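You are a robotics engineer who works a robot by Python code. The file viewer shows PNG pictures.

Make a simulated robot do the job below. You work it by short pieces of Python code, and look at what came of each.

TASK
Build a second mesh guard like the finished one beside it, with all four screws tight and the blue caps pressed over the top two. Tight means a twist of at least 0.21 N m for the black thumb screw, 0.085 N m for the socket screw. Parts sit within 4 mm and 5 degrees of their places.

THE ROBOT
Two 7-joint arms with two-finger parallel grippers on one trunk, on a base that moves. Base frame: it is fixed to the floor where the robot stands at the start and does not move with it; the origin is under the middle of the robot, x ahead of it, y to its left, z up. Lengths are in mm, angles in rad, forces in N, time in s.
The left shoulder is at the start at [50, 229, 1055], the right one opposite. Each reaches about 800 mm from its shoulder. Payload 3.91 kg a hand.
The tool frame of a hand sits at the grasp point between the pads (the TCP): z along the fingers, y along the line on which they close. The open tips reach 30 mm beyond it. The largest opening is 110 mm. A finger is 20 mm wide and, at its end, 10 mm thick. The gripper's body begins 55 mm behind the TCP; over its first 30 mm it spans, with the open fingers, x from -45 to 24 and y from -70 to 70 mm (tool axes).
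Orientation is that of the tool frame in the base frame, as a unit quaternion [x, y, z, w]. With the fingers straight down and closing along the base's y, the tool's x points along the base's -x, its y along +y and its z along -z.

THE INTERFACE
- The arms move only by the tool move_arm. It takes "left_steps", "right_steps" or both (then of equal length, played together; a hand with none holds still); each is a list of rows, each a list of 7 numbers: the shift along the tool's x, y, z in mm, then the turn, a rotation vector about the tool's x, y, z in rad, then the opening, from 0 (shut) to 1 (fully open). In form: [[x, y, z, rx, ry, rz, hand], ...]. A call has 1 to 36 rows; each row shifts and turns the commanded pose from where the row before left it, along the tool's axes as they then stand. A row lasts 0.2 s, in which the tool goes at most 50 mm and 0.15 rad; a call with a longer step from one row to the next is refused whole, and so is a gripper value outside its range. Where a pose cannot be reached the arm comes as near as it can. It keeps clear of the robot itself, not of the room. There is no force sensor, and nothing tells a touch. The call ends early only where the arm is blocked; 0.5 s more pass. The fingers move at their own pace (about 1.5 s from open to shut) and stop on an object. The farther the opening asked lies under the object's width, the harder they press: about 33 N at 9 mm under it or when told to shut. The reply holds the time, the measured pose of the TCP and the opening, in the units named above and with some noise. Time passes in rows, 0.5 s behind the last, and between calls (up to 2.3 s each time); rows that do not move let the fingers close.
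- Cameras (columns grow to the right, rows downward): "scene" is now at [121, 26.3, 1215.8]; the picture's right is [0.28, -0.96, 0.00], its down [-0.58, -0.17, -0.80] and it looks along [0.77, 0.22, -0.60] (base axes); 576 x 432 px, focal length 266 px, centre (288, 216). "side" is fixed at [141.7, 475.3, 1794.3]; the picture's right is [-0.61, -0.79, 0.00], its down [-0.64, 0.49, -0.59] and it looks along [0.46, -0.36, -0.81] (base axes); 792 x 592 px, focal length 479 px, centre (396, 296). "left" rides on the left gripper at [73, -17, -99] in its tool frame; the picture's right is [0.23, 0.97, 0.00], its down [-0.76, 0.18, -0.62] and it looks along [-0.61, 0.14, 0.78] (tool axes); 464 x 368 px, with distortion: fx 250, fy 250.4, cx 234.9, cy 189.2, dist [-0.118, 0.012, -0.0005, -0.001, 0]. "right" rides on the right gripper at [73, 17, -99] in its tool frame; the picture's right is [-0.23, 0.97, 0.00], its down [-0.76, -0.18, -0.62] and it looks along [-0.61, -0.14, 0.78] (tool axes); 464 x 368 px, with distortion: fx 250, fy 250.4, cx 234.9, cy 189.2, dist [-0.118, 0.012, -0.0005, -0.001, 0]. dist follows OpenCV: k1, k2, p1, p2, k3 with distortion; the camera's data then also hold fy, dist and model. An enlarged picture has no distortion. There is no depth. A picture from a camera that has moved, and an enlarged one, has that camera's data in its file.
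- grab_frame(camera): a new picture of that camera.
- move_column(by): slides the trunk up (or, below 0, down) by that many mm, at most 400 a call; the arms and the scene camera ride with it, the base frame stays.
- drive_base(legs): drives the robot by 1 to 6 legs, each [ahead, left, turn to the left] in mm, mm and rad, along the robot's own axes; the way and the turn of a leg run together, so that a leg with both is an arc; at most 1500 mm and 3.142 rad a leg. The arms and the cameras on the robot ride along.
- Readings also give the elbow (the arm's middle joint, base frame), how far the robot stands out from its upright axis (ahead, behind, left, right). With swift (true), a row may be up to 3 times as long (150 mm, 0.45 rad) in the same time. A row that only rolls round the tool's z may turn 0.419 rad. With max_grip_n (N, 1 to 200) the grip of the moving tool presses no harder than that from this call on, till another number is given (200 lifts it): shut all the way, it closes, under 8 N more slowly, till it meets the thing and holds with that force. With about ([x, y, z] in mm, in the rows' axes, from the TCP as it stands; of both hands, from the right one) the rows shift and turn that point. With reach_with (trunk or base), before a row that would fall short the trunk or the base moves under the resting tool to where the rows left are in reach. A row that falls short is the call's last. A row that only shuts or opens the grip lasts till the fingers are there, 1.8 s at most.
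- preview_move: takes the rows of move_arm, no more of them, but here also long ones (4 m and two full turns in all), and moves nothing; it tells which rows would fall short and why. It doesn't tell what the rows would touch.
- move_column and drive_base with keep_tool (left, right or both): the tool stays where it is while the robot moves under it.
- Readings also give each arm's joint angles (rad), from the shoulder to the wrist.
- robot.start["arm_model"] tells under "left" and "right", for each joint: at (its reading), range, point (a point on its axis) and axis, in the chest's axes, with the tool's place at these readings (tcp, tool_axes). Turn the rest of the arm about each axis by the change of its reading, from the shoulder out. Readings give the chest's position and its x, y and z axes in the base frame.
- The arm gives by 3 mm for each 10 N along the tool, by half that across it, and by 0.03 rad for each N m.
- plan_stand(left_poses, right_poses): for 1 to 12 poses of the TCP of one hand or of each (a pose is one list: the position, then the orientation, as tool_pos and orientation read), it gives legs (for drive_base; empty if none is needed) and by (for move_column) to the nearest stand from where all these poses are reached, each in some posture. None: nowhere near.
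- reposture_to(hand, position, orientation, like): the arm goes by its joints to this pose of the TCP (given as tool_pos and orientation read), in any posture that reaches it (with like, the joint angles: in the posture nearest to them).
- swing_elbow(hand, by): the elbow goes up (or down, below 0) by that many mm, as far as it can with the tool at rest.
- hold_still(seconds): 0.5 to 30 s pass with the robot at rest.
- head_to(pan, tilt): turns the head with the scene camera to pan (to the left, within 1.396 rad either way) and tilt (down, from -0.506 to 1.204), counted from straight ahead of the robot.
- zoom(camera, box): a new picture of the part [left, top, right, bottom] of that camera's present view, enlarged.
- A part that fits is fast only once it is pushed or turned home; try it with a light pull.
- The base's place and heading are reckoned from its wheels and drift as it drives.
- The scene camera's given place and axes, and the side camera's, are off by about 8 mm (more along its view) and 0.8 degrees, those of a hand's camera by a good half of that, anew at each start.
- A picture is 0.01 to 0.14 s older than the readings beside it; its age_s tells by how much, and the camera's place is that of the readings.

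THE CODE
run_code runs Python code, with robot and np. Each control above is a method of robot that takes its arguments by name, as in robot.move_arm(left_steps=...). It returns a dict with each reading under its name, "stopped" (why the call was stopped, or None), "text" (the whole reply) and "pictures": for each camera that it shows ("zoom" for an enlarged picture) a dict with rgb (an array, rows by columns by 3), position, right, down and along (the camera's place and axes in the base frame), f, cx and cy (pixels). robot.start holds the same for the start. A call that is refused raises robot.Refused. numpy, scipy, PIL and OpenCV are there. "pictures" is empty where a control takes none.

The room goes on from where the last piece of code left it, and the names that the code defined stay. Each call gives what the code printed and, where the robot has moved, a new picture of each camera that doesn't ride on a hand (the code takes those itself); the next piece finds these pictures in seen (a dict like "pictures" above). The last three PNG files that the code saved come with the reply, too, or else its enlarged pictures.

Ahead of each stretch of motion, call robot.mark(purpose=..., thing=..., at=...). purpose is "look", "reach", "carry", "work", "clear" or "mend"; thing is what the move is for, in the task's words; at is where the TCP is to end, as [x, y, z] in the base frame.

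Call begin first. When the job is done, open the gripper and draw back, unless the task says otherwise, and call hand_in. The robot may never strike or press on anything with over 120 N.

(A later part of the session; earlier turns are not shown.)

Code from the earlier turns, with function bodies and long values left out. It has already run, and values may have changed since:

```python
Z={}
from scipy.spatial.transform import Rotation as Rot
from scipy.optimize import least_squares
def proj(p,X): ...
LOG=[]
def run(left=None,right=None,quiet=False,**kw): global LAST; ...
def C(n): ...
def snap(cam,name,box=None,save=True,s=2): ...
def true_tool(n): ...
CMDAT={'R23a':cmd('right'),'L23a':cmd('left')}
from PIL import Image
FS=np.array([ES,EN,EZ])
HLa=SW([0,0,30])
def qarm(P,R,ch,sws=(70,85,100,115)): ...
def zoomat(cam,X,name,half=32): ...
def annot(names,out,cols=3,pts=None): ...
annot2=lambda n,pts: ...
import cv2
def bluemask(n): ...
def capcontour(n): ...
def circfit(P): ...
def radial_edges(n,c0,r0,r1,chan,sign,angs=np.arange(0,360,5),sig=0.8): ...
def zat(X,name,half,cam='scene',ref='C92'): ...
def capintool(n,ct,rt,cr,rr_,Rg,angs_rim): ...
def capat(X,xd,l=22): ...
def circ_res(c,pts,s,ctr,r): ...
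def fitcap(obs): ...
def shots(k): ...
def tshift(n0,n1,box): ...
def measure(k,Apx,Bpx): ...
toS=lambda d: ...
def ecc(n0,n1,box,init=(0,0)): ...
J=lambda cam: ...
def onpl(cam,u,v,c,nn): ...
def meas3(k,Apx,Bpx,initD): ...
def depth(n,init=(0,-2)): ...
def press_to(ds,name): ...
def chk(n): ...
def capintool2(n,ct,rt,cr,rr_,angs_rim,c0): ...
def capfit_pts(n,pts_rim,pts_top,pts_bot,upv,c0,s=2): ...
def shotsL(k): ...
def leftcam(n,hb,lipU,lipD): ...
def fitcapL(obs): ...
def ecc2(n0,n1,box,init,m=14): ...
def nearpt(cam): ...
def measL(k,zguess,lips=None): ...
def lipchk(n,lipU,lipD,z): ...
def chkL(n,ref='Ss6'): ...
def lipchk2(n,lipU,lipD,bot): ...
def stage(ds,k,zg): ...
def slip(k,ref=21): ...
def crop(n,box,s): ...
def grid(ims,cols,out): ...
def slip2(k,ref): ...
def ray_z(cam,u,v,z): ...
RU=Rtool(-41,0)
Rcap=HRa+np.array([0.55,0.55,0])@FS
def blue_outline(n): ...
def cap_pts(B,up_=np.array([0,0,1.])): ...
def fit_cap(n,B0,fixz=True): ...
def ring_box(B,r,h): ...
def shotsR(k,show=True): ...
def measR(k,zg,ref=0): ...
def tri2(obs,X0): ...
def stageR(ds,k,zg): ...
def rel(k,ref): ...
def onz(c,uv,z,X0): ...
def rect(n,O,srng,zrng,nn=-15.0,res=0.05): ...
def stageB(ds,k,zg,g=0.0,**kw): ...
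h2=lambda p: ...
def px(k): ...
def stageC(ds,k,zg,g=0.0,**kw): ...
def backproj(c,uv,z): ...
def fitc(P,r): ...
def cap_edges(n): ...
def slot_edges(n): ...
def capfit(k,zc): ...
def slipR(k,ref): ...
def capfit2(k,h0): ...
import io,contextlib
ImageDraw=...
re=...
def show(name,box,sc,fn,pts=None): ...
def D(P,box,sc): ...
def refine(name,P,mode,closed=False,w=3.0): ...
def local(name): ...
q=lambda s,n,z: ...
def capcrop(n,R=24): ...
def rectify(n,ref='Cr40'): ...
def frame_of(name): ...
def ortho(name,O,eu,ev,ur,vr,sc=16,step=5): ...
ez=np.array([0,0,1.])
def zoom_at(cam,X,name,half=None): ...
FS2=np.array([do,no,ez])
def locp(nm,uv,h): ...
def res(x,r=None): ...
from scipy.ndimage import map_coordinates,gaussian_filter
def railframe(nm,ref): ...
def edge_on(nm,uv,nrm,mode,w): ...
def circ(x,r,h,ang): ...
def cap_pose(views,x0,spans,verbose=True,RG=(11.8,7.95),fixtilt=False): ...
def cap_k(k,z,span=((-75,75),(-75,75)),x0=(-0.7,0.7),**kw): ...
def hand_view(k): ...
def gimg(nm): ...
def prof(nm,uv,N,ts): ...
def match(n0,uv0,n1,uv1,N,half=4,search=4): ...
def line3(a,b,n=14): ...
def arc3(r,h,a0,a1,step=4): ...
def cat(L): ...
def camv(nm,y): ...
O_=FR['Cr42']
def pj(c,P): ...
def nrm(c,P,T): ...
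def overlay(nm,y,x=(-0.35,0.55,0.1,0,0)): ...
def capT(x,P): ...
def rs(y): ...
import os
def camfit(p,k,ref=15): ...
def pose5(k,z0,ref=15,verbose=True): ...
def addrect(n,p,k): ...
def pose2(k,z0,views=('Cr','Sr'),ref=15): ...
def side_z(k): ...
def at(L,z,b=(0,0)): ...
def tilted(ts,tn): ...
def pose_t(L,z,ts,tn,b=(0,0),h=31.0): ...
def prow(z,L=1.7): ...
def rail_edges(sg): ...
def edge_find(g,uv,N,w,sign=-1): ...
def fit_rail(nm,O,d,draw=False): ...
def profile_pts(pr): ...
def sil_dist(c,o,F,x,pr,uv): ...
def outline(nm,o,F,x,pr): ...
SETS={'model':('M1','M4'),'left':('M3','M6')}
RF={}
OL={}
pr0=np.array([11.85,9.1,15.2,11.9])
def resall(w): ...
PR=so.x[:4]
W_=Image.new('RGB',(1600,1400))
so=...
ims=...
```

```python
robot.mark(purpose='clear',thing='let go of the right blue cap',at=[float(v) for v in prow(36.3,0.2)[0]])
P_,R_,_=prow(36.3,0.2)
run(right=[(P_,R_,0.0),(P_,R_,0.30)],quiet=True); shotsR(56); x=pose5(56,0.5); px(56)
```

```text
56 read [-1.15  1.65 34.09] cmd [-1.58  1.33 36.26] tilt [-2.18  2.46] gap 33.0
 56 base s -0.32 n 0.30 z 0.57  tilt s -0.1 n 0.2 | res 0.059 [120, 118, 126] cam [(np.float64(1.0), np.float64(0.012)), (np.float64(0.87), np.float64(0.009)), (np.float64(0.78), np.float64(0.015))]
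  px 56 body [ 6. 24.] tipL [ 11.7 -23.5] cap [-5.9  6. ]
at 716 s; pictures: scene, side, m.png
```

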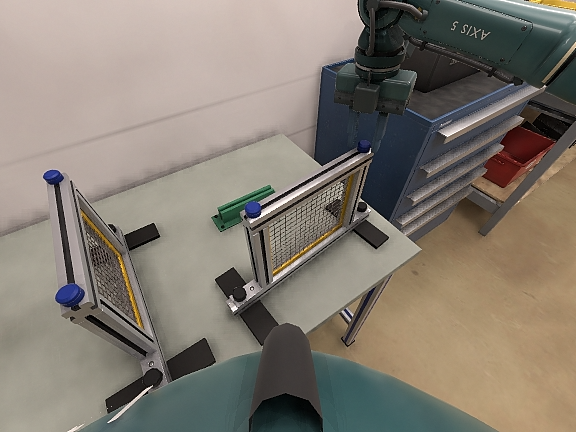

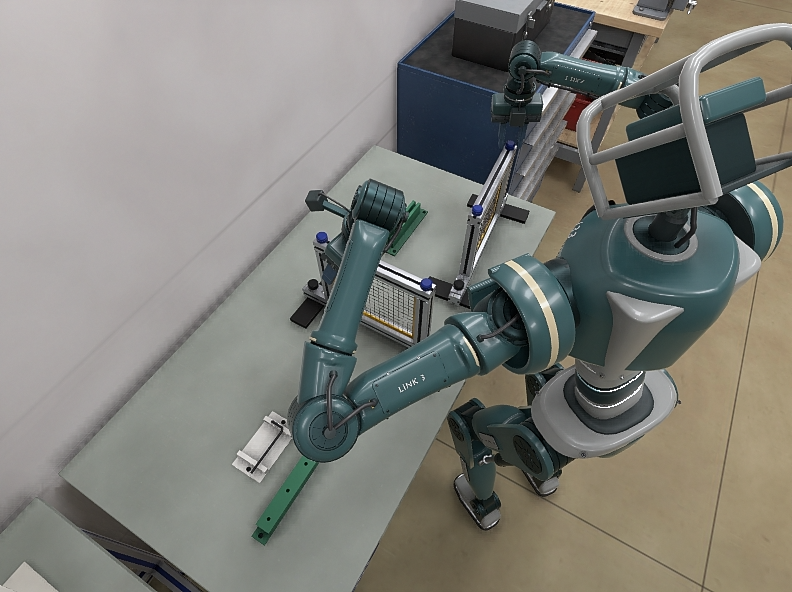

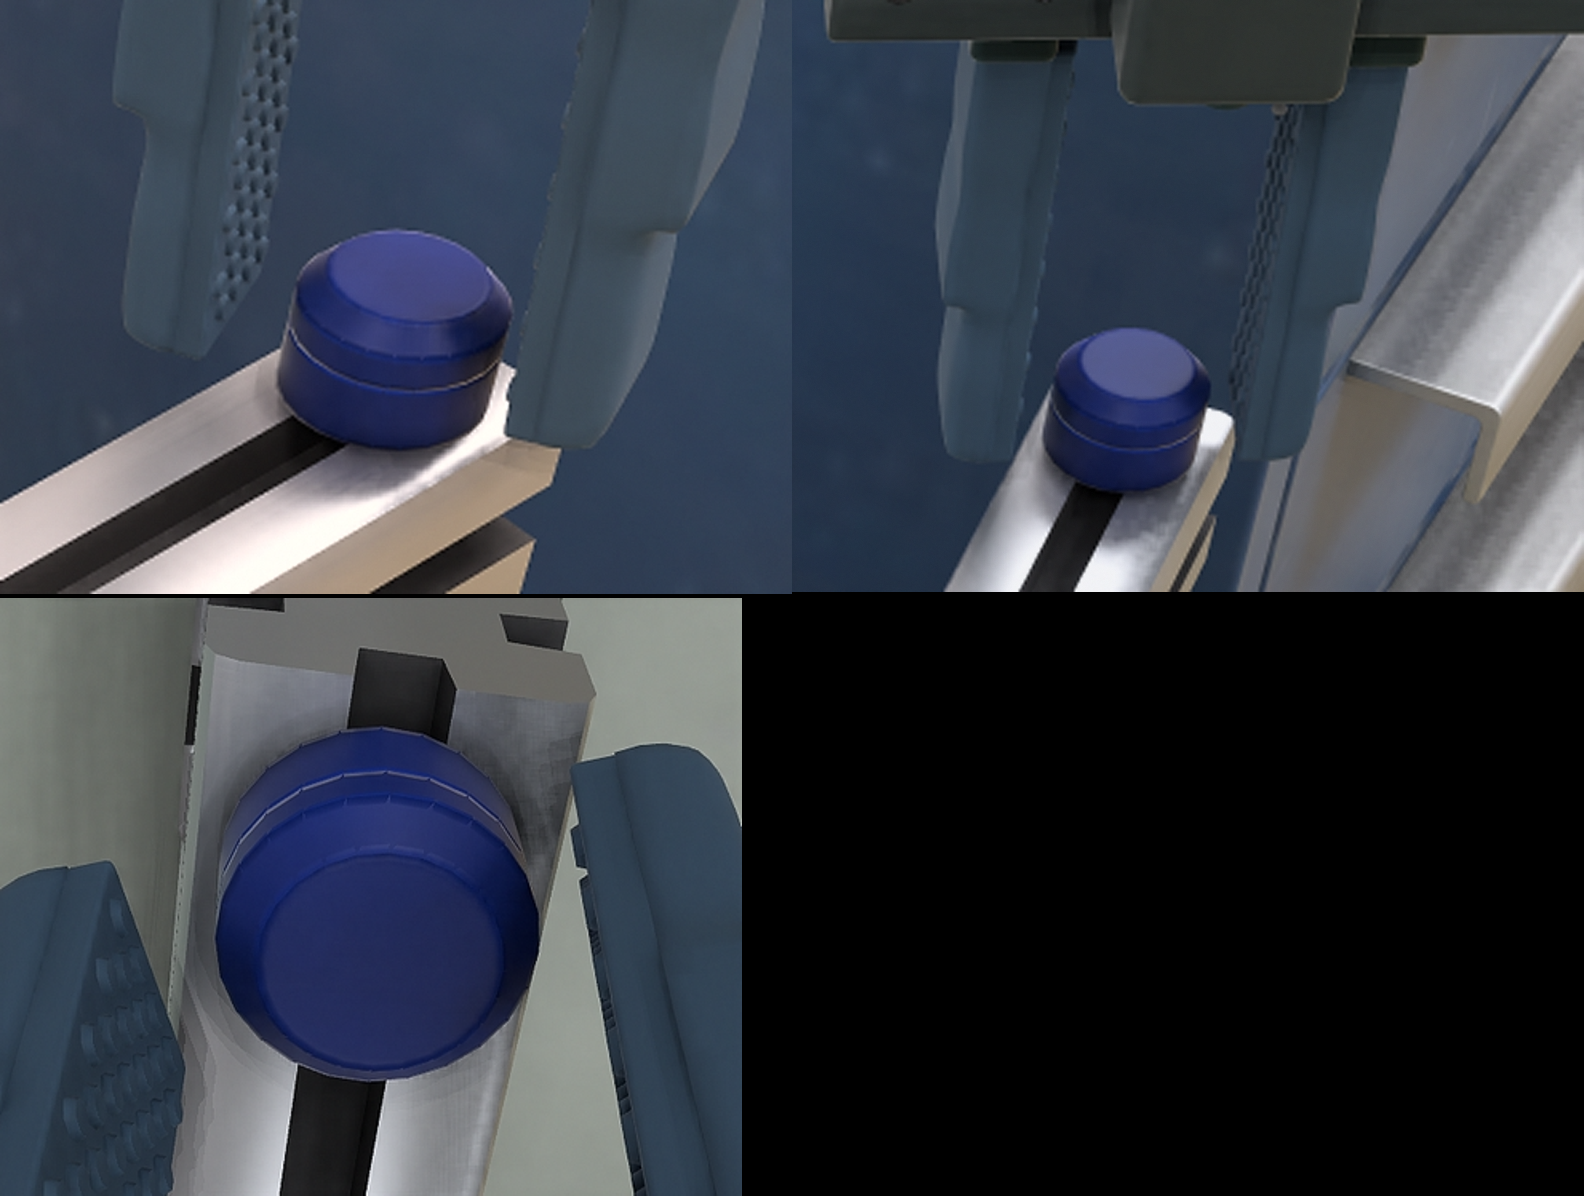

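```python
OLf=RF['M3'][0]+15*RF['M3'][1][0]
def left_frames(k):
    out={}
    for p,src in (('Cs','M3'),('Ss','M6')):
        nm=p+str(k); O=RF[src][0]; d=RF[src][1][0]
        Hh=cv2.getPerspectiveTransform(*[proj(C(a),np.array([O+20*i*np.cross(ez,d)+20*j*ez for i,j in((-1,-1),(1,-1),(1,1),(-1,1))])).astype('f4') for a in (nm,src)])
        Z['tmp']={'rgb':cv2.warpPerspective(cv2.GaussianBlur(Z[nm]['rgb'],(0,0),0.8),Hh,Z[src]['rgb'].shape[1::-1])}
        u,v=proj(C(src),O-ez*13)[0].astype(int); r=26 if p=='Cs' else 22; sh=ecc2(src,'tmp',(u-r,v-r//2,u+r,v+r//2),(0,0),m=12)[0]
        O2=backproj(C(src),proj(C(src),O)+sh,O[2])[0]
        with contextlib.redirect_stdout(io.StringIO()) as b: out[p]=fit_rail(nm,O2,d)
        out[p+'t']=b.getvalue().split('n ')[-1].strip()
    return out
def arcs_for(nm,O,F):
    o=(np.array(C(nm)['position'])-O)@F.T; a0=np.degrees(np.arctan2(o[1],o[0]))
    return cat([arc3(11.9,0.3,a0-75,a0+75),arc3(11.8,7.95,a0-75,a0+75),arc3(11.9,11.9,a0-70,a0+70),arc3(8.9,15.1,0,356,6)])
LF={}
def poseL(k,z0,ref=28):
    for j in (k,ref):
        if j not in LF: LF[j]=left_frames(j)
    X0=np.array([-0.12,-0.36,0.0,0,0]); x=X0.copy(); x[2]=z0
    for srch,thr in ((8,0.8),(4,0.82),(2.5,0.86)):
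        obs=[]
        for p in ('Cs','Ss'):
            (O0,F0,_),(O1,F1,_)=LF[ref][p],LF[k][p]; O0=O0+15*F0[0]; O1=O1+15*F1[0]; c0,c1=C(p+str(ref)),C(p+str(k)); P,T=arcs_for(p+str(ref),O0,F0)
            uv0=proj(c0,O0+capT(X0,P)@F0); t=proj(c0,O0+capT(X0,P+.1*T)@F0)-uv0; t/=np.linalg.norm(t,axis=1)[:,None]; N=np.c_[-t[:,1],t[:,0]]
            uv1=proj(c1,O1+capT(x,P)@F1); d,s=match(p+str(ref),uv0,p+str(k),uv1,N,search=srch)
            blue=lambda nm,uv:(lambda a:a[:,2]>1.5*a[:,0])(np.array([Z[nm]['rgb'][int(v),int(u)] for u,v in uv-0*N]).astype(float))
            inw=proj(c1,O1+capT(x,P*[.9,.9,1]+[0,0,.6])@F1); a=np.array([Z[p+str(k)]['rgb'][int(v),int(u)] for u,v in inw]).astype(float)
            ok=(s>thr)&(a[:,2]>1.45*a[:,1])
            obs.append((c1,O1,F1,P[ok],(uv1+d[:,None]*N)[ok],N[ok],c0['f']/np.linalg.norm(np.array(c0['position'])-O0)))
        so=least_squares(lambda x:np.concatenate([((proj(c,O+capT(x,P)@F)-t)*N).sum(1)/sc for c,O,F,P,t,N,sc in obs]),x,loss='soft_l1',f_scale=0.04); x=so.x
    print('L%2d base s %.2f n %.2f z %.2f  tilt s %.1f n %.1f | res %.3f'%(k,*x,np.median(np.abs(so.fun))),[len(o[3]) for o in obs],LF[k]['Cst'],'|',LF[k]['Sst']); return x
for k,z in ((2,2.8),(3,1),(4,.5),(5,.5),(6,0),(8,4.4),(9,.7),(10,1.5),(11,1.5),(13,6),(21,2.8),(22,1),(23,.5),(24,.5),(25,0),(26,0),(27,0),(28,0)):
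    try: poseL(k,z)
    except Exception as e: print(k,'fail',repr(e))
```

```text
L 2 base s -0.43 n -0.46 z 2.95  tilt s 0.1 n -0.0 | res 0.035 [83, 86] 171 res 0.029 px/mm 6.4 | 133 res 0.032 px/mm 7.0
L 3 base s -0.25 n -0.57 z 1.17  tilt s -0.2 n -0.7 | res 0.041 [96, 87] 170 res 0.030 px/mm 6.4 | 130 res 0.031 px/mm 7.0
L 4 base s -0.14 n -0.26 z 0.49  tilt s 0.0 n -0.2 | res 0.026 [103, 95] 172 res 0.027 px/mm 6.4 | 132 res 0.032 px/mm 7.0
L 5 base s -0.14 n -0.25 z 0.49  tilt s 0.1 n -0.2 | res 0.024 [99, 97] 169 res 0.027 px/mm 6.4 | 132 res 0.034 px/mm 7.0
L 6 base s -0.19 n -0.37 z 0.04  tilt s -0.0 n -0.2 | res 0.025 [136, 122] 160 res 0.030 px/mm 6.4 | 149 res 0.032 px/mm 7.0
L 8 base s -0.49 n -0.36 z 4.24  tilt s 0.1 n -0.2 | res 0.038 [77, 83] 172 res 0.028 px/mm 6.4 | 131 res 0.025 px/mm 7.0
L 9 base s 0.03 n -0.28 z 0.51  tilt s -0.1 n -0.2 | res 0.036 [96, 95] 175 res 0.029 px/mm 6.4 | 130 res 0.022 px/mm 7.0
L10 base s -0.12 n -0.32 z 1.30  tilt s 0.0 n -0.1 | res 0.021 [120, 105] 156 res 0.028 px/mm 6.4 | 148 res 0.033 px/mm 7.0
L11 base s -0.14 n -0.32 z 1.32  tilt s 0.0 n -0.1 | res 0.023 [108, 108] 162 res 0.030 px/mm 6.4 | 144 res 0.031 px/mm 7.0
L13 base s 0.15 n -0.21 z 5.98  tilt s 0.1 n -0.1 | res 0.035 [72, 82] 174 res 0.028 px/mm 6.4 | 130 res 0.031 px/mm 7.0
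L21 base s -0.11 n -0.50 z 2.70  tilt s 0.4 n 0.1 | res 0.033 [78, 81] 172 res 0.028 px/mm 6.4 | 131 res 0.032 px/mm 7.0
L22 base s -0.17 n -0.50 z 1.12  tilt s 0.1 n -0.2 | res 0.035 [91, 89] 172 res 0.029 px/mm 6.4 | 128 res 0.028 px/mm 7.0
L23 base s -0.06 n -0.24 z 0.53  tilt s -0.0 n -0.2 | res 0.020 [95, 94] 171 res 0.031 px/mm 6.4 | 129 res 0.032 px/mm 7.0
L24 base s -0.06 n -0.21 z 0.51  tilt s 0.0 n -0.3 | res 0.022 [93, 96] 166 res 0.030 px/mm 6.4 | 125 res 0.028 px/mm 7.0
L25 base s -0.14 n -0.36 z 0.02  tilt s -0.0 n -0.1 | res 0.012 [148, 132] 158 res 0.029 px/mm 6.4 | 153 res 0.036 px/mm 7.0
L26 base s -0.16 n -0.38 z 0.06  tilt s -0.0 n -0.0 | res 0.014 [105, 108] 173 res 0.028 px/mm 6.4 | 134 res 0.032 px/mm 7.0
L27 base s -0.16 n -0.35 z 0.05  tilt s 0.0 n -0.1 | res 0.014 [104, 107] 173 res 0.028 px/mm 6.4 | 134 res 0.032 px/mm 7.0
L28 base s -0.12 n -0.36 z -0.00  tilt s -0.0 n 0.0 | res 0.000 [151, 159] 162 res 0.029 px/mm 6.4 | 155 res 0.035 px/mm 7.0
at 716 s; pictures: none, as the robot has not moved
```

```python
def handoff(k):
    """where the hand stands against the cap's axis, relative to the well centred grip of picture 41 (s,n,z)"""
    def tcp(k):
        y=camfit('Rr',k)[0]; c=camv('Rr%d'%k,y); Pt,Rt=true_tool('Rr%d'%k); c0=C('Rr%d'%k)
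        Rm=Rot.from_rotvec(np.radians(y[3:])).as_matrix(); tip=Pt+Rt[:,2]*26
        return (np.array(c['position'])+Rm@(tip-np.array(c0['position']))-O_)@FS2.T
    return tcp(k)
for k in (41,38,52,55,56,50,27,28,29,30,31,15,16,17,18): print(k,handoff(k).round(2))
robot.mark(purpose='reach',thing='right blue cap, to ease it fully home',at=[float(v) for v in q(-0.4,-0.5,37.6)])
N0=np.array([-0.4,-0.5])
rows=[(*pose_t(0,36.9,1.2,-1.2)[:2],0.30),(*pose_t(0,37.5,0.3,-0.3)[:2],0.30),(at(0,37.6),RU,0.30)]
run(right=rows,quiet=True); shotsR(57); x=pose5(57,0.5); print(handoff(57).round(2))
```

```text
41 [-1.93  0.36  8.76]
38 [-1.9   0.35  8.34]
52 [-2.22  0.44  8.5 ]
55 [-1.97  0.22  7.74]
56 [-2.79  1.08  7.16]
50 [-2.65 -0.73  9.04]
27 [-2.22  1.63  7.03]
28 [-1.8  -0.09  8.39]
29 [-2.04  0.35  8.38]
30 [-1.98  0.39  8.51]
31 [-1.85  0.43  9.56]
15 [-3.73  0.7   6.95]
16 [-3.28  0.06  8.05]
17 [-3.29  0.58  8.29]
18 [-2.77  0.24  9.03]
57 read [-0.97 -0.63 33.72] cmd [-0.4 -0.5 37.6] tilt [-0.01  0.19] gap 33.0
 57 base s -0.28 n 0.25 z 0.54  tilt s -0.2 n 0.3 | res 0.063 [122, 118, 130] cam [(np.float64(0.99), np.float64(0.017)), (np.float64(0.87), np.float64(0.007)), (np.float64(0.85), np.float64(0.009))]
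[-2.45 -0.48  7.8 ]
at 716 s; pictures: scene, side, m.png
```

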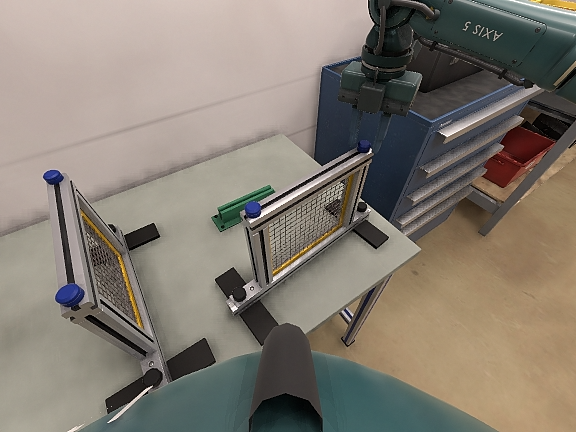

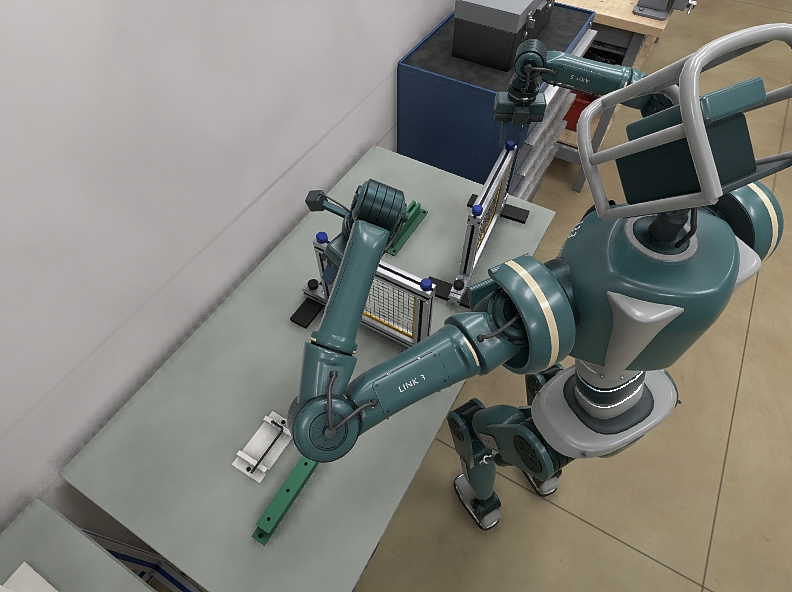

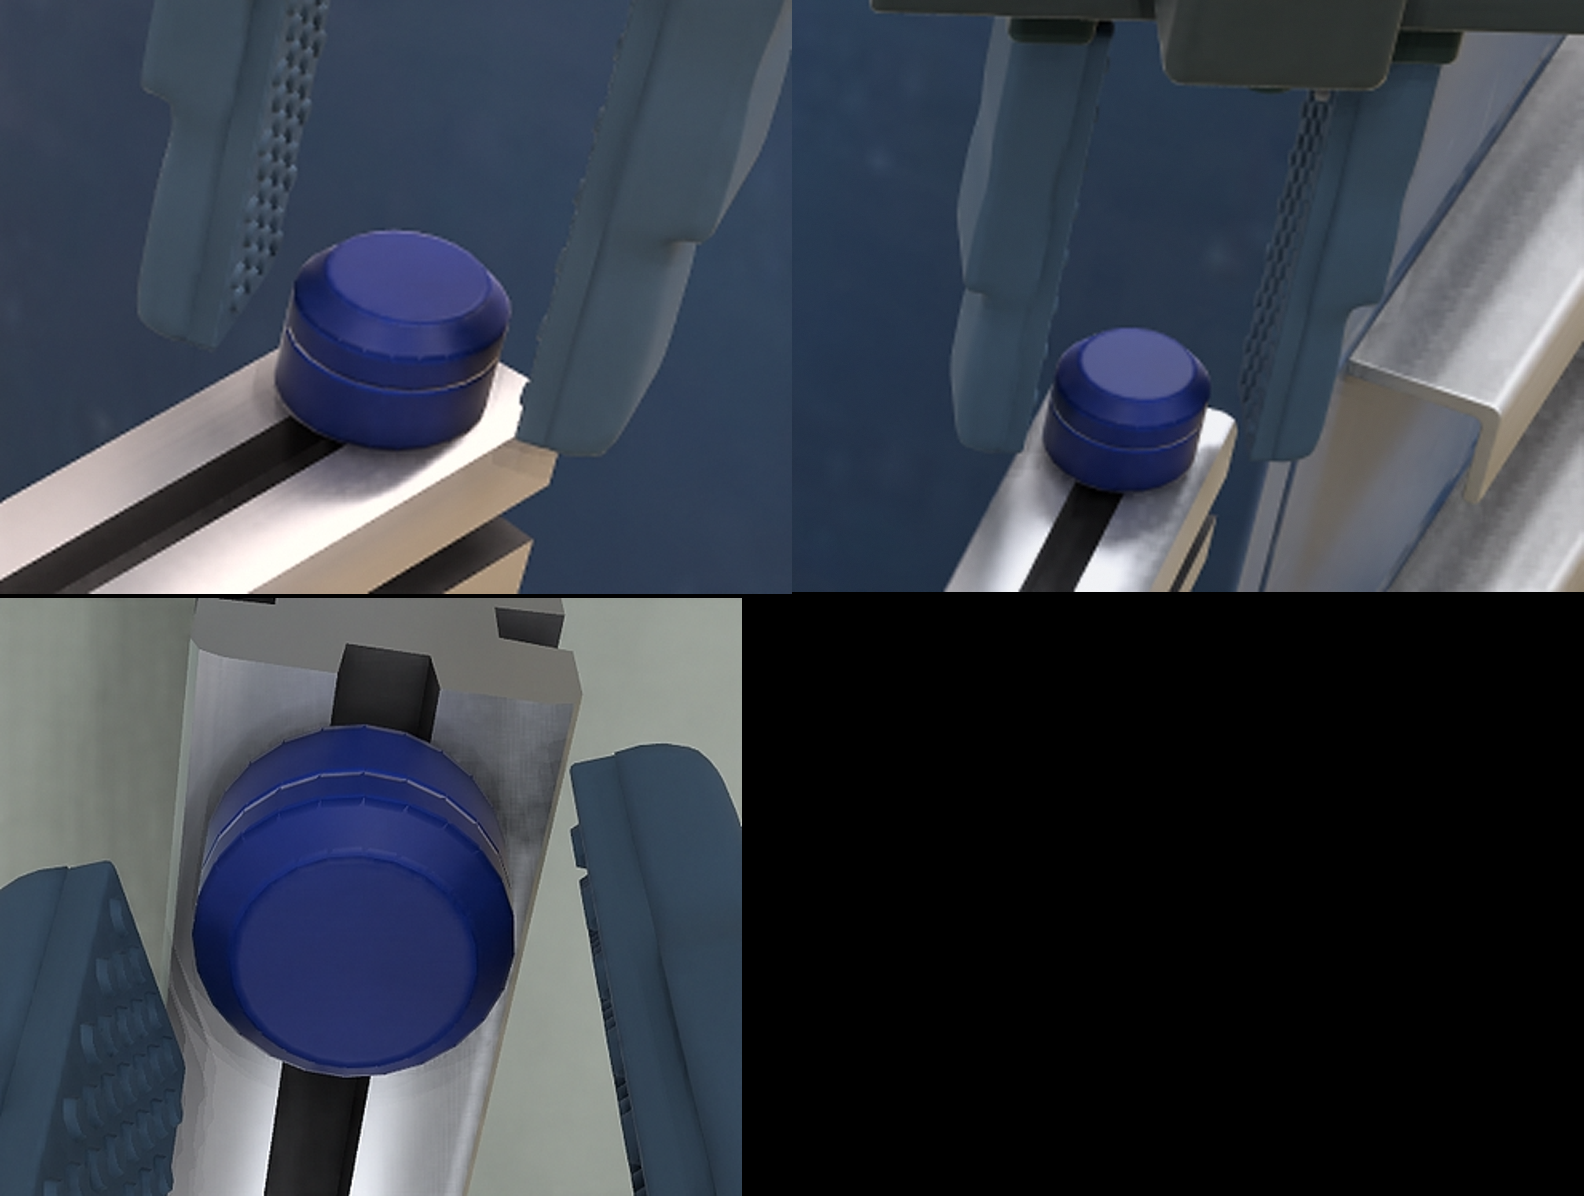

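```python
ca=(FS@RU[:,1])[:2]; ca=ca*np.sign(ca[1]); print(ca)
N0=N0+0.6*ca+np.array([0.15,0.05])
robot.mark(purpose='work',thing='ease the right blue cap fully home',at=[float(v) for v in at(0,37.4)])
run(right=[(at(0,37.6),RU,0.26),(at(0,37.6),RU,0.26)],quiet=True); shotsR(58,show=False); print(handoff(58).round(2),((handoff(58)[:2]-[-1.93,0.30])@ca).round(2))
off=(handoff(58)[:2]-[-1.93,0.30])@ca
if -0.1<off<0.8:
    run(right=[(at(0,37.6),RU,0.0)],quiet=True,max_grip_n=4); shotsR(59); x=pose5(59,0.5); print(handoff(59).round(2))
```

```text
[-0.36  0.93]
58 read [-1.09 -0.6  33.94] cmd [-0.47  0.11 37.6 ] tilt [0.  0.2] gap 28.3
[-2.49 -0.43  8.32] -0.48
at 717 s; pictures: scene, side, 1716_zoom.png, 1717_zoom.png, 1718_zoom.png
```

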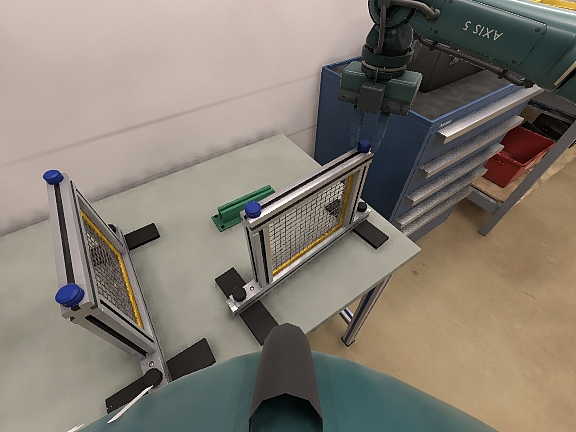

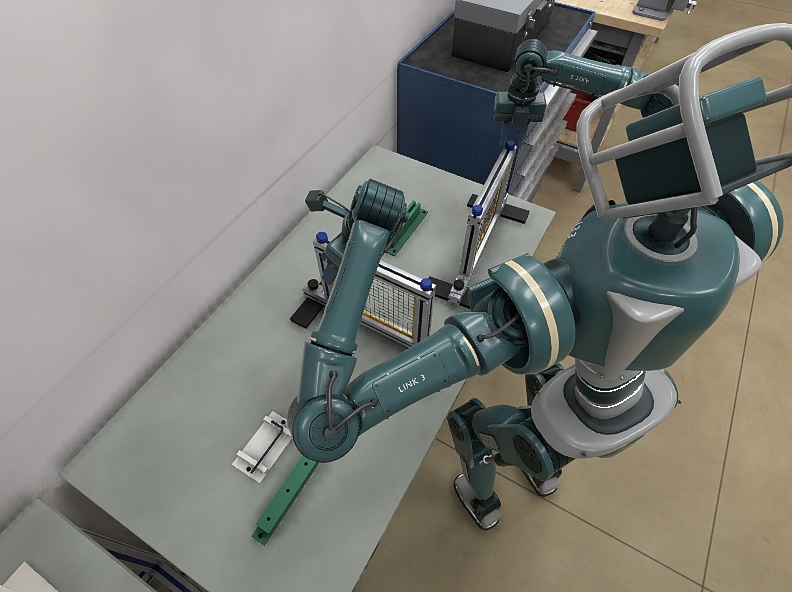

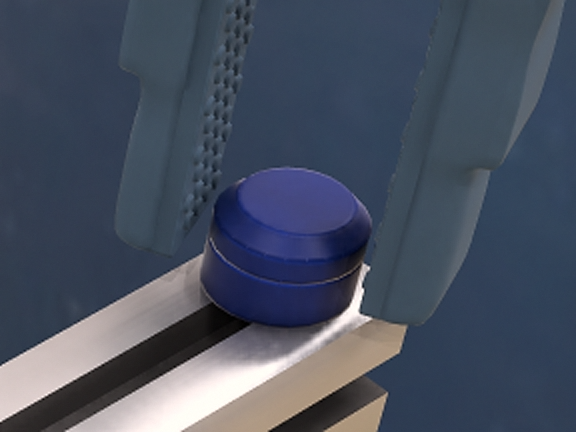

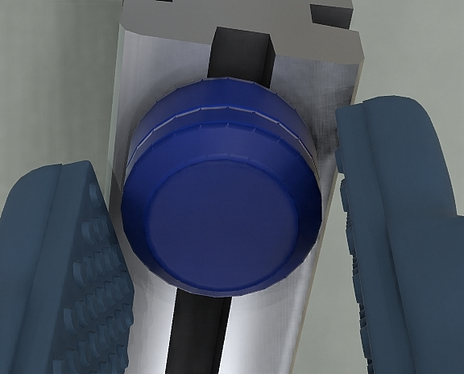

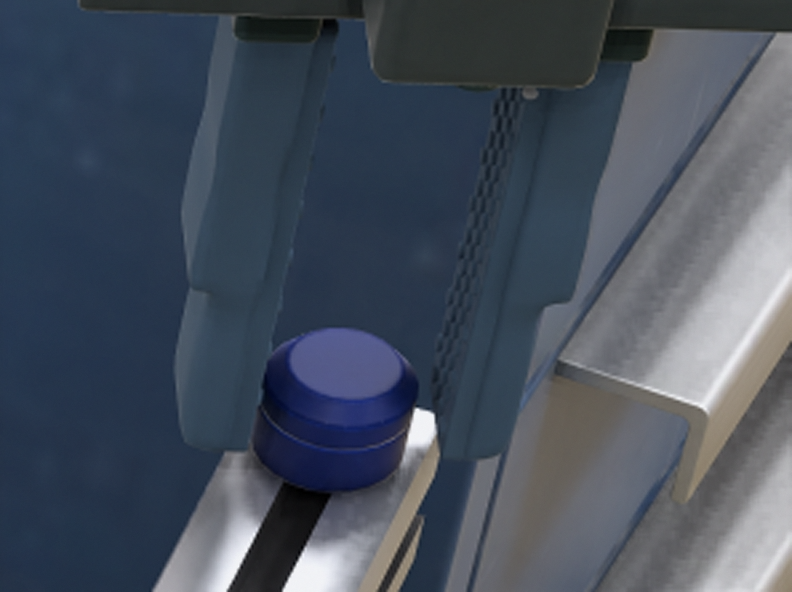

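```python
N0=N0+0.5*ca
run(right=[(at(0,37.6),RU,0.26)],quiet=True); shotsR(59,show=False); off=(handoff(59)[:2]-[-1.93,0.30])@ca; print(handoff(59).round(2),off.round(2))
if -0.15<off<0.9:
    run(right=[(at(0,37.6),RU,0.0)],quiet=True,max_grip_n=4); shotsR(60); x=pose5(60,0.5); print(handoff(60).round(2))
```

```text
59 read [-1.15 -0.19 34.77] cmd [-0.64  0.58 37.6 ] tilt [0.01 0.36] gap 28.3
[-3.37  0.16  8.17] 0.39
60 read [-1.18 -0.66 35.99] cmd [-0.64  0.58 37.6 ] tilt [0.02 0.37] gap 22.9
 60 base s -0.33 n 0.45 z 1.43  tilt s -0.2 n 0.9 | res 0.054 [99, 107, 116] cam [(np.float64(0.89), np.float64(0.019)), (np.float64(0.87), np.float64(0.007)), (np.float64(0.86), np.float64(0.012))]
[-2.56  0.37  8.98]
at 718 s; pictures: scene, side, m.png
```

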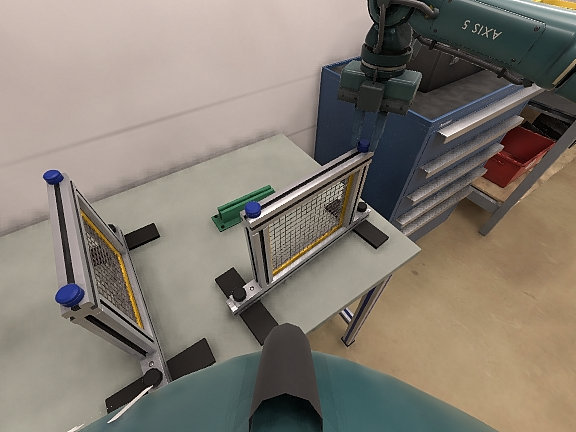

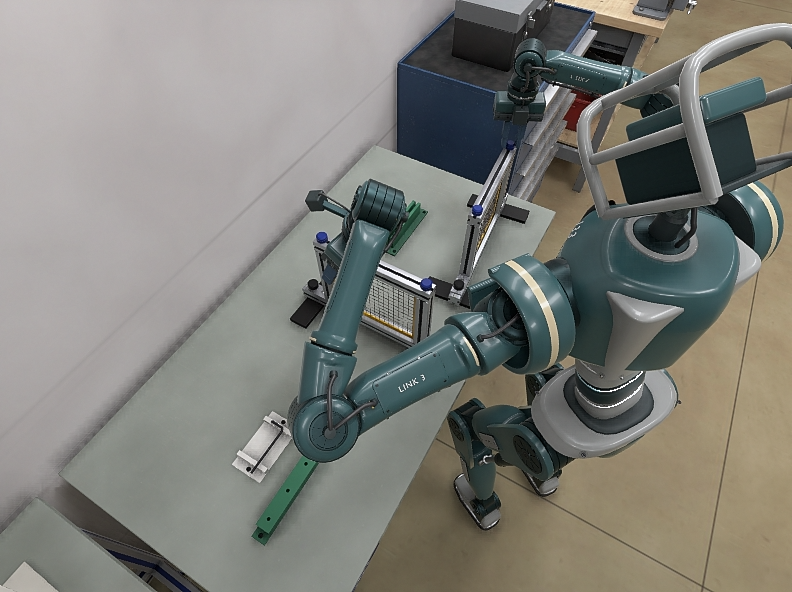

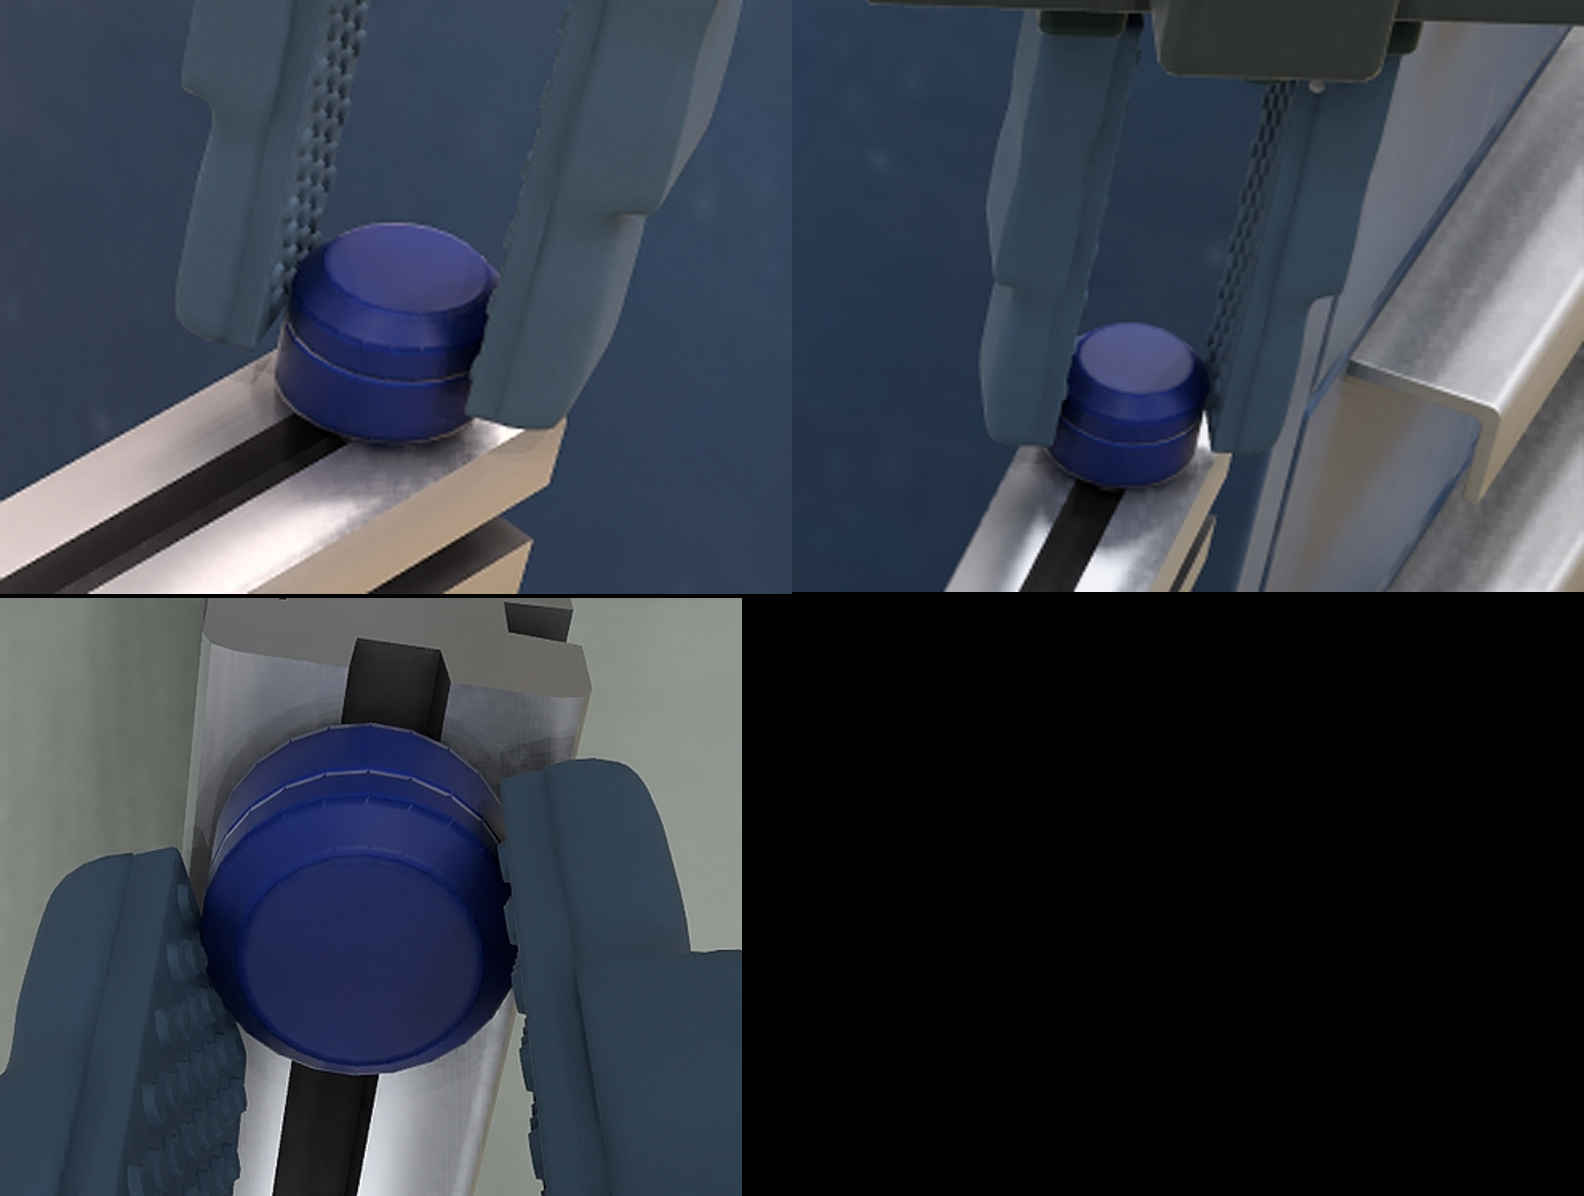

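```python
def lk(n0,n1,box,init=(0,0)):
    a=cv2.GaussianBlur(np.log(Z[n0]['rgb'].astype('f4').mean(2)+10),(0,0),1.2); b=cv2.GaussianBlur(np.log(Z[n1]['rgb'].astype('f4').mean(2)+10),(0,0),1.2)
    x0,y0,x1,y1=box; Wm=np.array([[1,0,x0+init[0]],[0,1,y0+init[1]]],'f4')
    cc,Wm=cv2.findTransformECC(a[y0:y1,x0:x1].copy(),b,Wm,cv2.MOTION_TRANSLATION,(3,100,1e-6),None,1); return (Wm[:,2]-[x0,y0]).round(2),round(cc,3)
print('left: scene shift of rail end | side: hand body')
for k in (1,2,3,4,5,6,7,8,9,10,11,12,13,14,15,16,17,18,19,20,21,22,23,24,25,26,27,28):
    i0=ecc2('Cs28','Cs%d'%k,(180,300,290,410),(0,0))[0]; j0=ecc2('Ss26','Ss%d'%k,(190,8,260,62),(0,0),m=7)[0] if k in(26,27) else None
    try: hb=ecc2('Ss26','Ss%d'%k,(125,60,215,100),(0,0),m=45)[0]; hb=lk('Ss26','Ss%d'%k,(125,60,215,100),hb)
    except Exception as e: hb=None
    print(k,(FS@(CMDAT['Ls%d'%k][0]-HLa)).round(1),lk('Cs28','Cs%d'%k,(180,310,290,410),i0),hb)
print('right')
for k in (15,16,17,18,19,27,28,29,30,31,41,42,43,44,45,46,47,51,52,53,54,55,56,57,58,59,60):
    i0=ecc2('Cr57','Cr%d'%k,(330,345,410,425),(0,0),m=16)[0]
    print(k,(FS@(CMDAT['Rr%d'%k][0]-Rcap)).round(1),lk('Cr57','Cr%d'%k,(330,350,410,420),i0))
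```

```text
left: scene shift of rail end | side: hand body
1 [-0.6  0.3 37.8] (array([-0.23,  0.21]), 0.956) (array([  4.23, -40.3 ]), 0.999)
2 [-0.6  0.3 32.8] (array([-0.4 ,  0.96]), 0.973) (array([ -2.34, -15.59]), 0.999)
3 [-0.8 -0.2 27.3] (array([0.13, 0.68]), 0.984) (array([-0.48, -2.81]), 0.999)
4 [-0.8 -0.2 20.8] (array([ 1.06, -0.7 ]), 0.994) (array([-1.55,  5.55]), 0.999)
5 [-0.8 -0.2 29.8] (array([-0.68,  1.23]), 0.993) (array([-2.81,  1.86]), 0.998)
6 [-0.8 -0.2 29.8] (array([-0.01,  0.45]), 0.997) (array([2.25, 6.88]), 0.998)
7 [-0.8 -0.2 38.4] (array([-0.14,  0.35]), 0.951) (array([ 11.53, -46.41]), 0.998)
8 [-0.9 -0.2 33.4] (array([-0.08,  0.38]), 0.97) (array([  3.21, -19.85]), 0.997)
9 [-0.8 -0.4 19.6] (array([ 1.4 , -2.59]), 0.992) (array([ 1.39, 14.01]), 0.998)
10 [-0.8 -0.4 28.8] (array([-0.19, -0.11]), 0.99) (array([12.16, 13.33]), 0.999)
11 [-1.2  0.1 30.8] (array([-0.14, -0.13]), 0.99) (array([ 3.94, 10.45]), 0.999)
12 [-1.2  0.1 40.5] (array([ 0.09, -0.34]), 0.951) None
13 [-1.2  0.1 31.9] (array([ 0.59, -0.64]), 0.957) (array([  8.12, -20.24]), 0.997)
14 [-1.9 -0.6 32.7] (array([ 0.21, -0.95]), 0.959) (array([  7.98, -20.54]), 0.998)
15 [-1.9 -0.6 34.3] (array([-0.06, -0.75]), 0.96) (array([  7.78, -21.05]), 0.999)
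16 [-1.2  0.2 29.7] (array([ 1.28, -1.99]), 0.957) (array([  8.93, -21.74]), 0.999)
17 [-1.2  0.2 29.7] (array([ 1.28, -1.98]), 0.957) (array([  8.93, -21.73]), 0.999)
18 [-1.2  0.2 36.3] (array([-0.28, -0.6 ]), 0.956) (array([  8.67, -26.92]), 0.999)
19 [-1.2  0.2 36.3] (array([-0.28, -0.58]), 0.956) (array([  8.67, -26.91]), 0.999)
20 [-2.  -0.5 36.1] (array([-0.1 , -0.23]), 0.952) (array([ 14.93, -26.25]), 0.999)
21 [-2.  -0.5 31. ] (array([0.7 , 0.23]), 0.982) (array([ 6.99, -0.05]), 1.0)
22 [-2.  -0.5 25.6] (array([ 0.87, -0.48]), 0.988) (array([ 5.86, 12.58]), 0.998)
23 [-2.  -0.5 21.9] (array([ 1.59, -1.46]), 0.994) (array([ 4.28, 16.88]), 0.998)
24 [-2.  -0.5 17.7] (array([ 2.05, -2.58]), 0.993) (array([ 3.51, 27.35]), 0.998)
25 [-2.  -0.5 29.3] (array([-0.73, -0.28]), 0.998) (array([3.35, 9.89]), 0.998)
26 [-2.3 -0.1 30.8] (array([-1.01, -0.15]), 0.998) (array([0., 0.]), 1.0)
27 [-2.3 -0.1 32.5] (array([-0.43, -0.2 ]), 0.998) (array([ 0.25, -0.8 ]), 0.998)
28 [-2.3 -0.1 32.5] (array([-0.,  0.]), 1.0) (array([ -1.15, -12.9 ]), 0.999)
right
15 [-1.2  0.6 36.2] (array([ 1.38, -0.66]), 0.999)
16 [-0.6  0.4 36.8] (array([ 0.15, -0.63]), 0.998)
17 [-0.6  0.4 38.3] (array([ 1.48, -0.97]), 0.998)
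18 [-0.6  0.4 39. ] (array([ 0.17, -0.8 ]), 0.998)
19 [ 0.   0.2 37.8] (array([ 1.18, -0.59]), 0.999)
27 [-0.3  1.1 36.6] (array([ 1.16, -0.77]), 0.999)
28 [ 0.1  0.  37.6] (array([ 1.07, -0.78]), 0.999)
29 [ 0.1  0.  37.6] (array([ 1.77, -0.59]), 0.998)
30 [ 0.1  0.  38.4] (array([ 1.29, -0.7 ]), 0.998)
31 [ 0.1  0.  39.3] (array([ 0.89, -0.77]), 0.998)
41 [ 0.1 -0.2 38. ] (array([ 0.86, -0.75]), 0.998)
42 [-0.2  0.2 46.2] (array([ 1.18, -0.8 ]), 0.996)
43 [-0.4 -0.4 45.3] (array([ 0.85, -0.76]), 0.996)
44 [-0.3 -0.4 40.4] (array([ 0.73, -0.71]), 0.997)
45 [-0.3  0.1 33.8] (array([-1.46, -0.3 ]), 0.998)
46 [-0.4  1.1 28.6] (array([-2.88, -0.24]), 0.998)
47 [-0.5  2.  25.9] (array([-5.17, -0.8 ]), 0.998)
51 [-1.5  1.1 37.6] (array([-2.62, -0.62]), 0.998)
52 [-2.6  2.4 35. ] (array([-2.45, -0.12]), 0.996)
53 [-2.7  2.9 31.2] (array([-3.5 , -0.14]), 0.996)
54 [-2.8  3.5 27.4] (array([-5.46, -0.19]), 0.996)
55 [-1.6  1.4 36.1] (array([-0.55, -1.09]), 0.997)
56 [-1.6  1.3 36.3] (array([ 1.74, -0.3 ]), 0.998)
57 [-0.4 -0.5 37.6] (array([0., 0.]), 1.0)
58 [-0.5  0.1 37.6] (array([ 0.38, -0.02]), 0.999)
59 [-0.6  0.6 37.6] (array([ 0.28, -0.09]), 0.999)
60 [-0.6  0.6 37.6] (array([-0.24, -0.23]), 0.998)
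at 718 s; pictures: none, as the robot has not moved
```

```python
ims=[]
for n in ('Ss5','Ss6','Sp0','Sp1','Sp2','Sp3','Ss10','Ss11','Sq0','Sq1','Sq2','Ss25','Ss26','Ss27','Ss28'):
    hb=ecc2('Ss26',n,(125,60,215,100),(0,0),m=45)[0]
    cp=ecc2('Ss28',n,(385,390,480,455),(0,0),m=20)[0]
    print(n,'hand',lk('Ss26',n,(125,60,215,100),hb)[0],'cap',cp.round(1),lk('Ss28',n,(395,385,470,435),cp))
for i in (177,178,179,180,181,182,186,187,188,189,190,205,206,207,208):
    t=LOG[i]; print(i,re.search(r'time_s: ([\d.]+)',t).group(1),re.search(r'left_joint angles: (\[[^\]]*\])',t).group(1),re.search(r'left_finger_gap: ([\d.]+)',t).group(1),re.search(r'chest position: (\[[^\]]*\])',t).group(1), t[t.find('head pan'):][20:200].replace('\n',' '))
```

```text
Ss5 hand [-2.81  1.86] cap [ 0.3 -2.6] (array([-0.65, -2.37]), 0.962)
Ss6 hand [2.25 6.88] cap [0.  0.2] (array([-0.62,  0.42]), 0.97)
Sp0 hand [-1.68  5.79] cap [-0.1  0.1] (array([-0.73,  0.47]), 0.95)
Sp1 hand [-2.    5.35] cap [-0.2  0.1] (array([-0.65,  0.36]), 0.948)
Sp2 hand [-0.65  4.81] cap [0.1 0.2] (array([0.08, 0.31]), 0.968)
Sp3 hand [  4.47 -11.52] cap [  4.1 -13.2] (array([  2.31, -13.  ]), 0.867)
Ss10 hand [12.16 13.33] cap [ 1.2 -7. ] (array([ 0.44, -6.77]), 0.931)
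Ss11 hand [ 3.94 10.45] cap [ 1.2 -7. ] (array([ 0.21, -6.74]), 0.923)
Sq0 hand [3.53 9.73] cap [ 1.1 -6.9] (array([-0.52, -6.49]), 0.872)
Sq1 hand [7.77 1.51] cap [  3.7 -13.2] (array([  2.04, -13.09]), 0.83)
Sq2 hand [ 5.21 -4.14] cap [  2.  -17.2] (array([  0.9 , -17.39]), 0.819)
Ss25 hand [3.35 9.89] cap [-0.1  0. ] (array([-0.1,  0.1]), 0.984)
Ss26 hand [0. 0.] cap [-0.2 -0. ] (array([ 0.14, -0.03]), 0.962)
Ss27 hand [ 0.25 -0.8 ] cap [-0.3 -0.1] (array([-0.4 ,  0.04]), 0.937)
Ss28 hand [ -1.15 -12.9 ] cap [-0.  0.] (array([-0.01,  0.01]), 1.0)
177 614.9 [1.742, 0.457, -1.529, 1.923, -1.396, 1.625, 1.236] 22.8 [258.8, -114.6, 1190.7] , 0.85]
178 615.9 [1.74, 0.457, -1.527, 1.922, -1.388, 1.627, 1.236] 28.7 [258.4, -114.4, 1190.8] , 0.85]
179 617.7 [1.738, 0.457, -1.529, 1.92, -1.388, 1.627, 1.232] 23.6 [258.4, -114.4, 1190.8] , 0.85]
180 618.4 [1.74, 0.457, -1.529, 1.92, -1.388, 1.628, 1.232] 23.6 [258.5, -114.5, 1190.7] , 0.85]
181 619.1 [1.74, 0.457, -1.527, 1.922, -1.388, 1.628, 1.236] 23.6 [258.9, -114.5, 1190.7] , 0.85]
182 620.0 [1.744, 0.454, -1.525, 1.916, -1.382, 1.632, 1.234] 23.5 [258.4, -114.2, 1190.8] , 0.85]
186 625.8 [1.749, 0.454, -1.541, 1.923, -1.386, 1.618, 1.241] 29.0 [258.2, -116.2, 1190.8] , 0.85]
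187 626.5 [1.751, 0.459, -1.539, 1.927, -1.384, 1.62, 1.239] 29.0 [258.2, -116.1, 1190.8] , 0.85]
188 628.1 [1.751, 0.459, -1.538, 1.927, -1.384, 1.62, 1.239] 23.7 [258.2, -116.1, 1190.8] , 0.85]
189 628.8 [1.754, 0.456, -1.538, 1.923, -1.381, 1.623, 1.239] 23.7 [258.2, -115.9, 1190.8] , 0.85]
190 629.5 [1.754, 0.456, -1.536, 1.92, -1.379, 1.625, 1.236] 23.7 [258.0, -116.0, 1190.8] , 0.85]
205 642.6 [1.744, 0.457, -1.534, 1.923, -1.386, 1.623, 1.23] 31.0 [258.1, -115.2, 1190.3] , 0.85]
206 643.9 [1.747, 0.461, -1.529, 1.923, -1.381, 1.627, 1.229] 23.6 [258.0, -115.3, 1190.3] , 0.85]
207 644.5 [1.747, 0.459, -1.529, 1.923, -1.381, 1.627, 1.229] 23.6 [258.2, -115.2, 1190.2] , 0.85]
208 645.2 [1.749, 0.459, -1.527, 1.922, -1.377, 1.63, 1.227] 32.4 [258.1, -115.2, 1190.3] , 0.85]
at 718 s; pictures: none, as the robot has not moved
```

```python
N0=np.array([-0.3,0.0])
def urow(z,L,g=0.0,yaw=0.0):
    return (at(L,z,(0,0.11*max(0,37.4-z))),Rot.from_rotvec([0,0,np.radians(yaw)]).as_matrix()@RU,g)
robot.mark(purpose='work',thing='press the right blue cap home',at=[float(v) for v in urow(31,2.4)[0]])
run(right=[urow(37.6,0.7),urow(37.5,1.5),urow(37.0,2.3),urow(35.6,2.4),urow(34.3,2.4),urow(33.2,2.4)],quiet=True,max_grip_n=200); shotsR(61); x=pose5(61,0.9)
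```

```text
61 read [-0.51  1.22 34.34] cmd [-2.03  2.12 33.2 ] tilt [-0.25  0.34] gap 22.1
 61 base s -0.50 n 0.71 z 1.15  tilt s -0.4 n 0.9 | res 0.051 [100, 111, 121] cam [(np.float64(0.89), np.float64(0.014)), (np.float64(0.89), np.float64(0.032)), (np.float64(0.86), np.float64(0.007))]
at 720 s; pictures: scene, side, m.png
```

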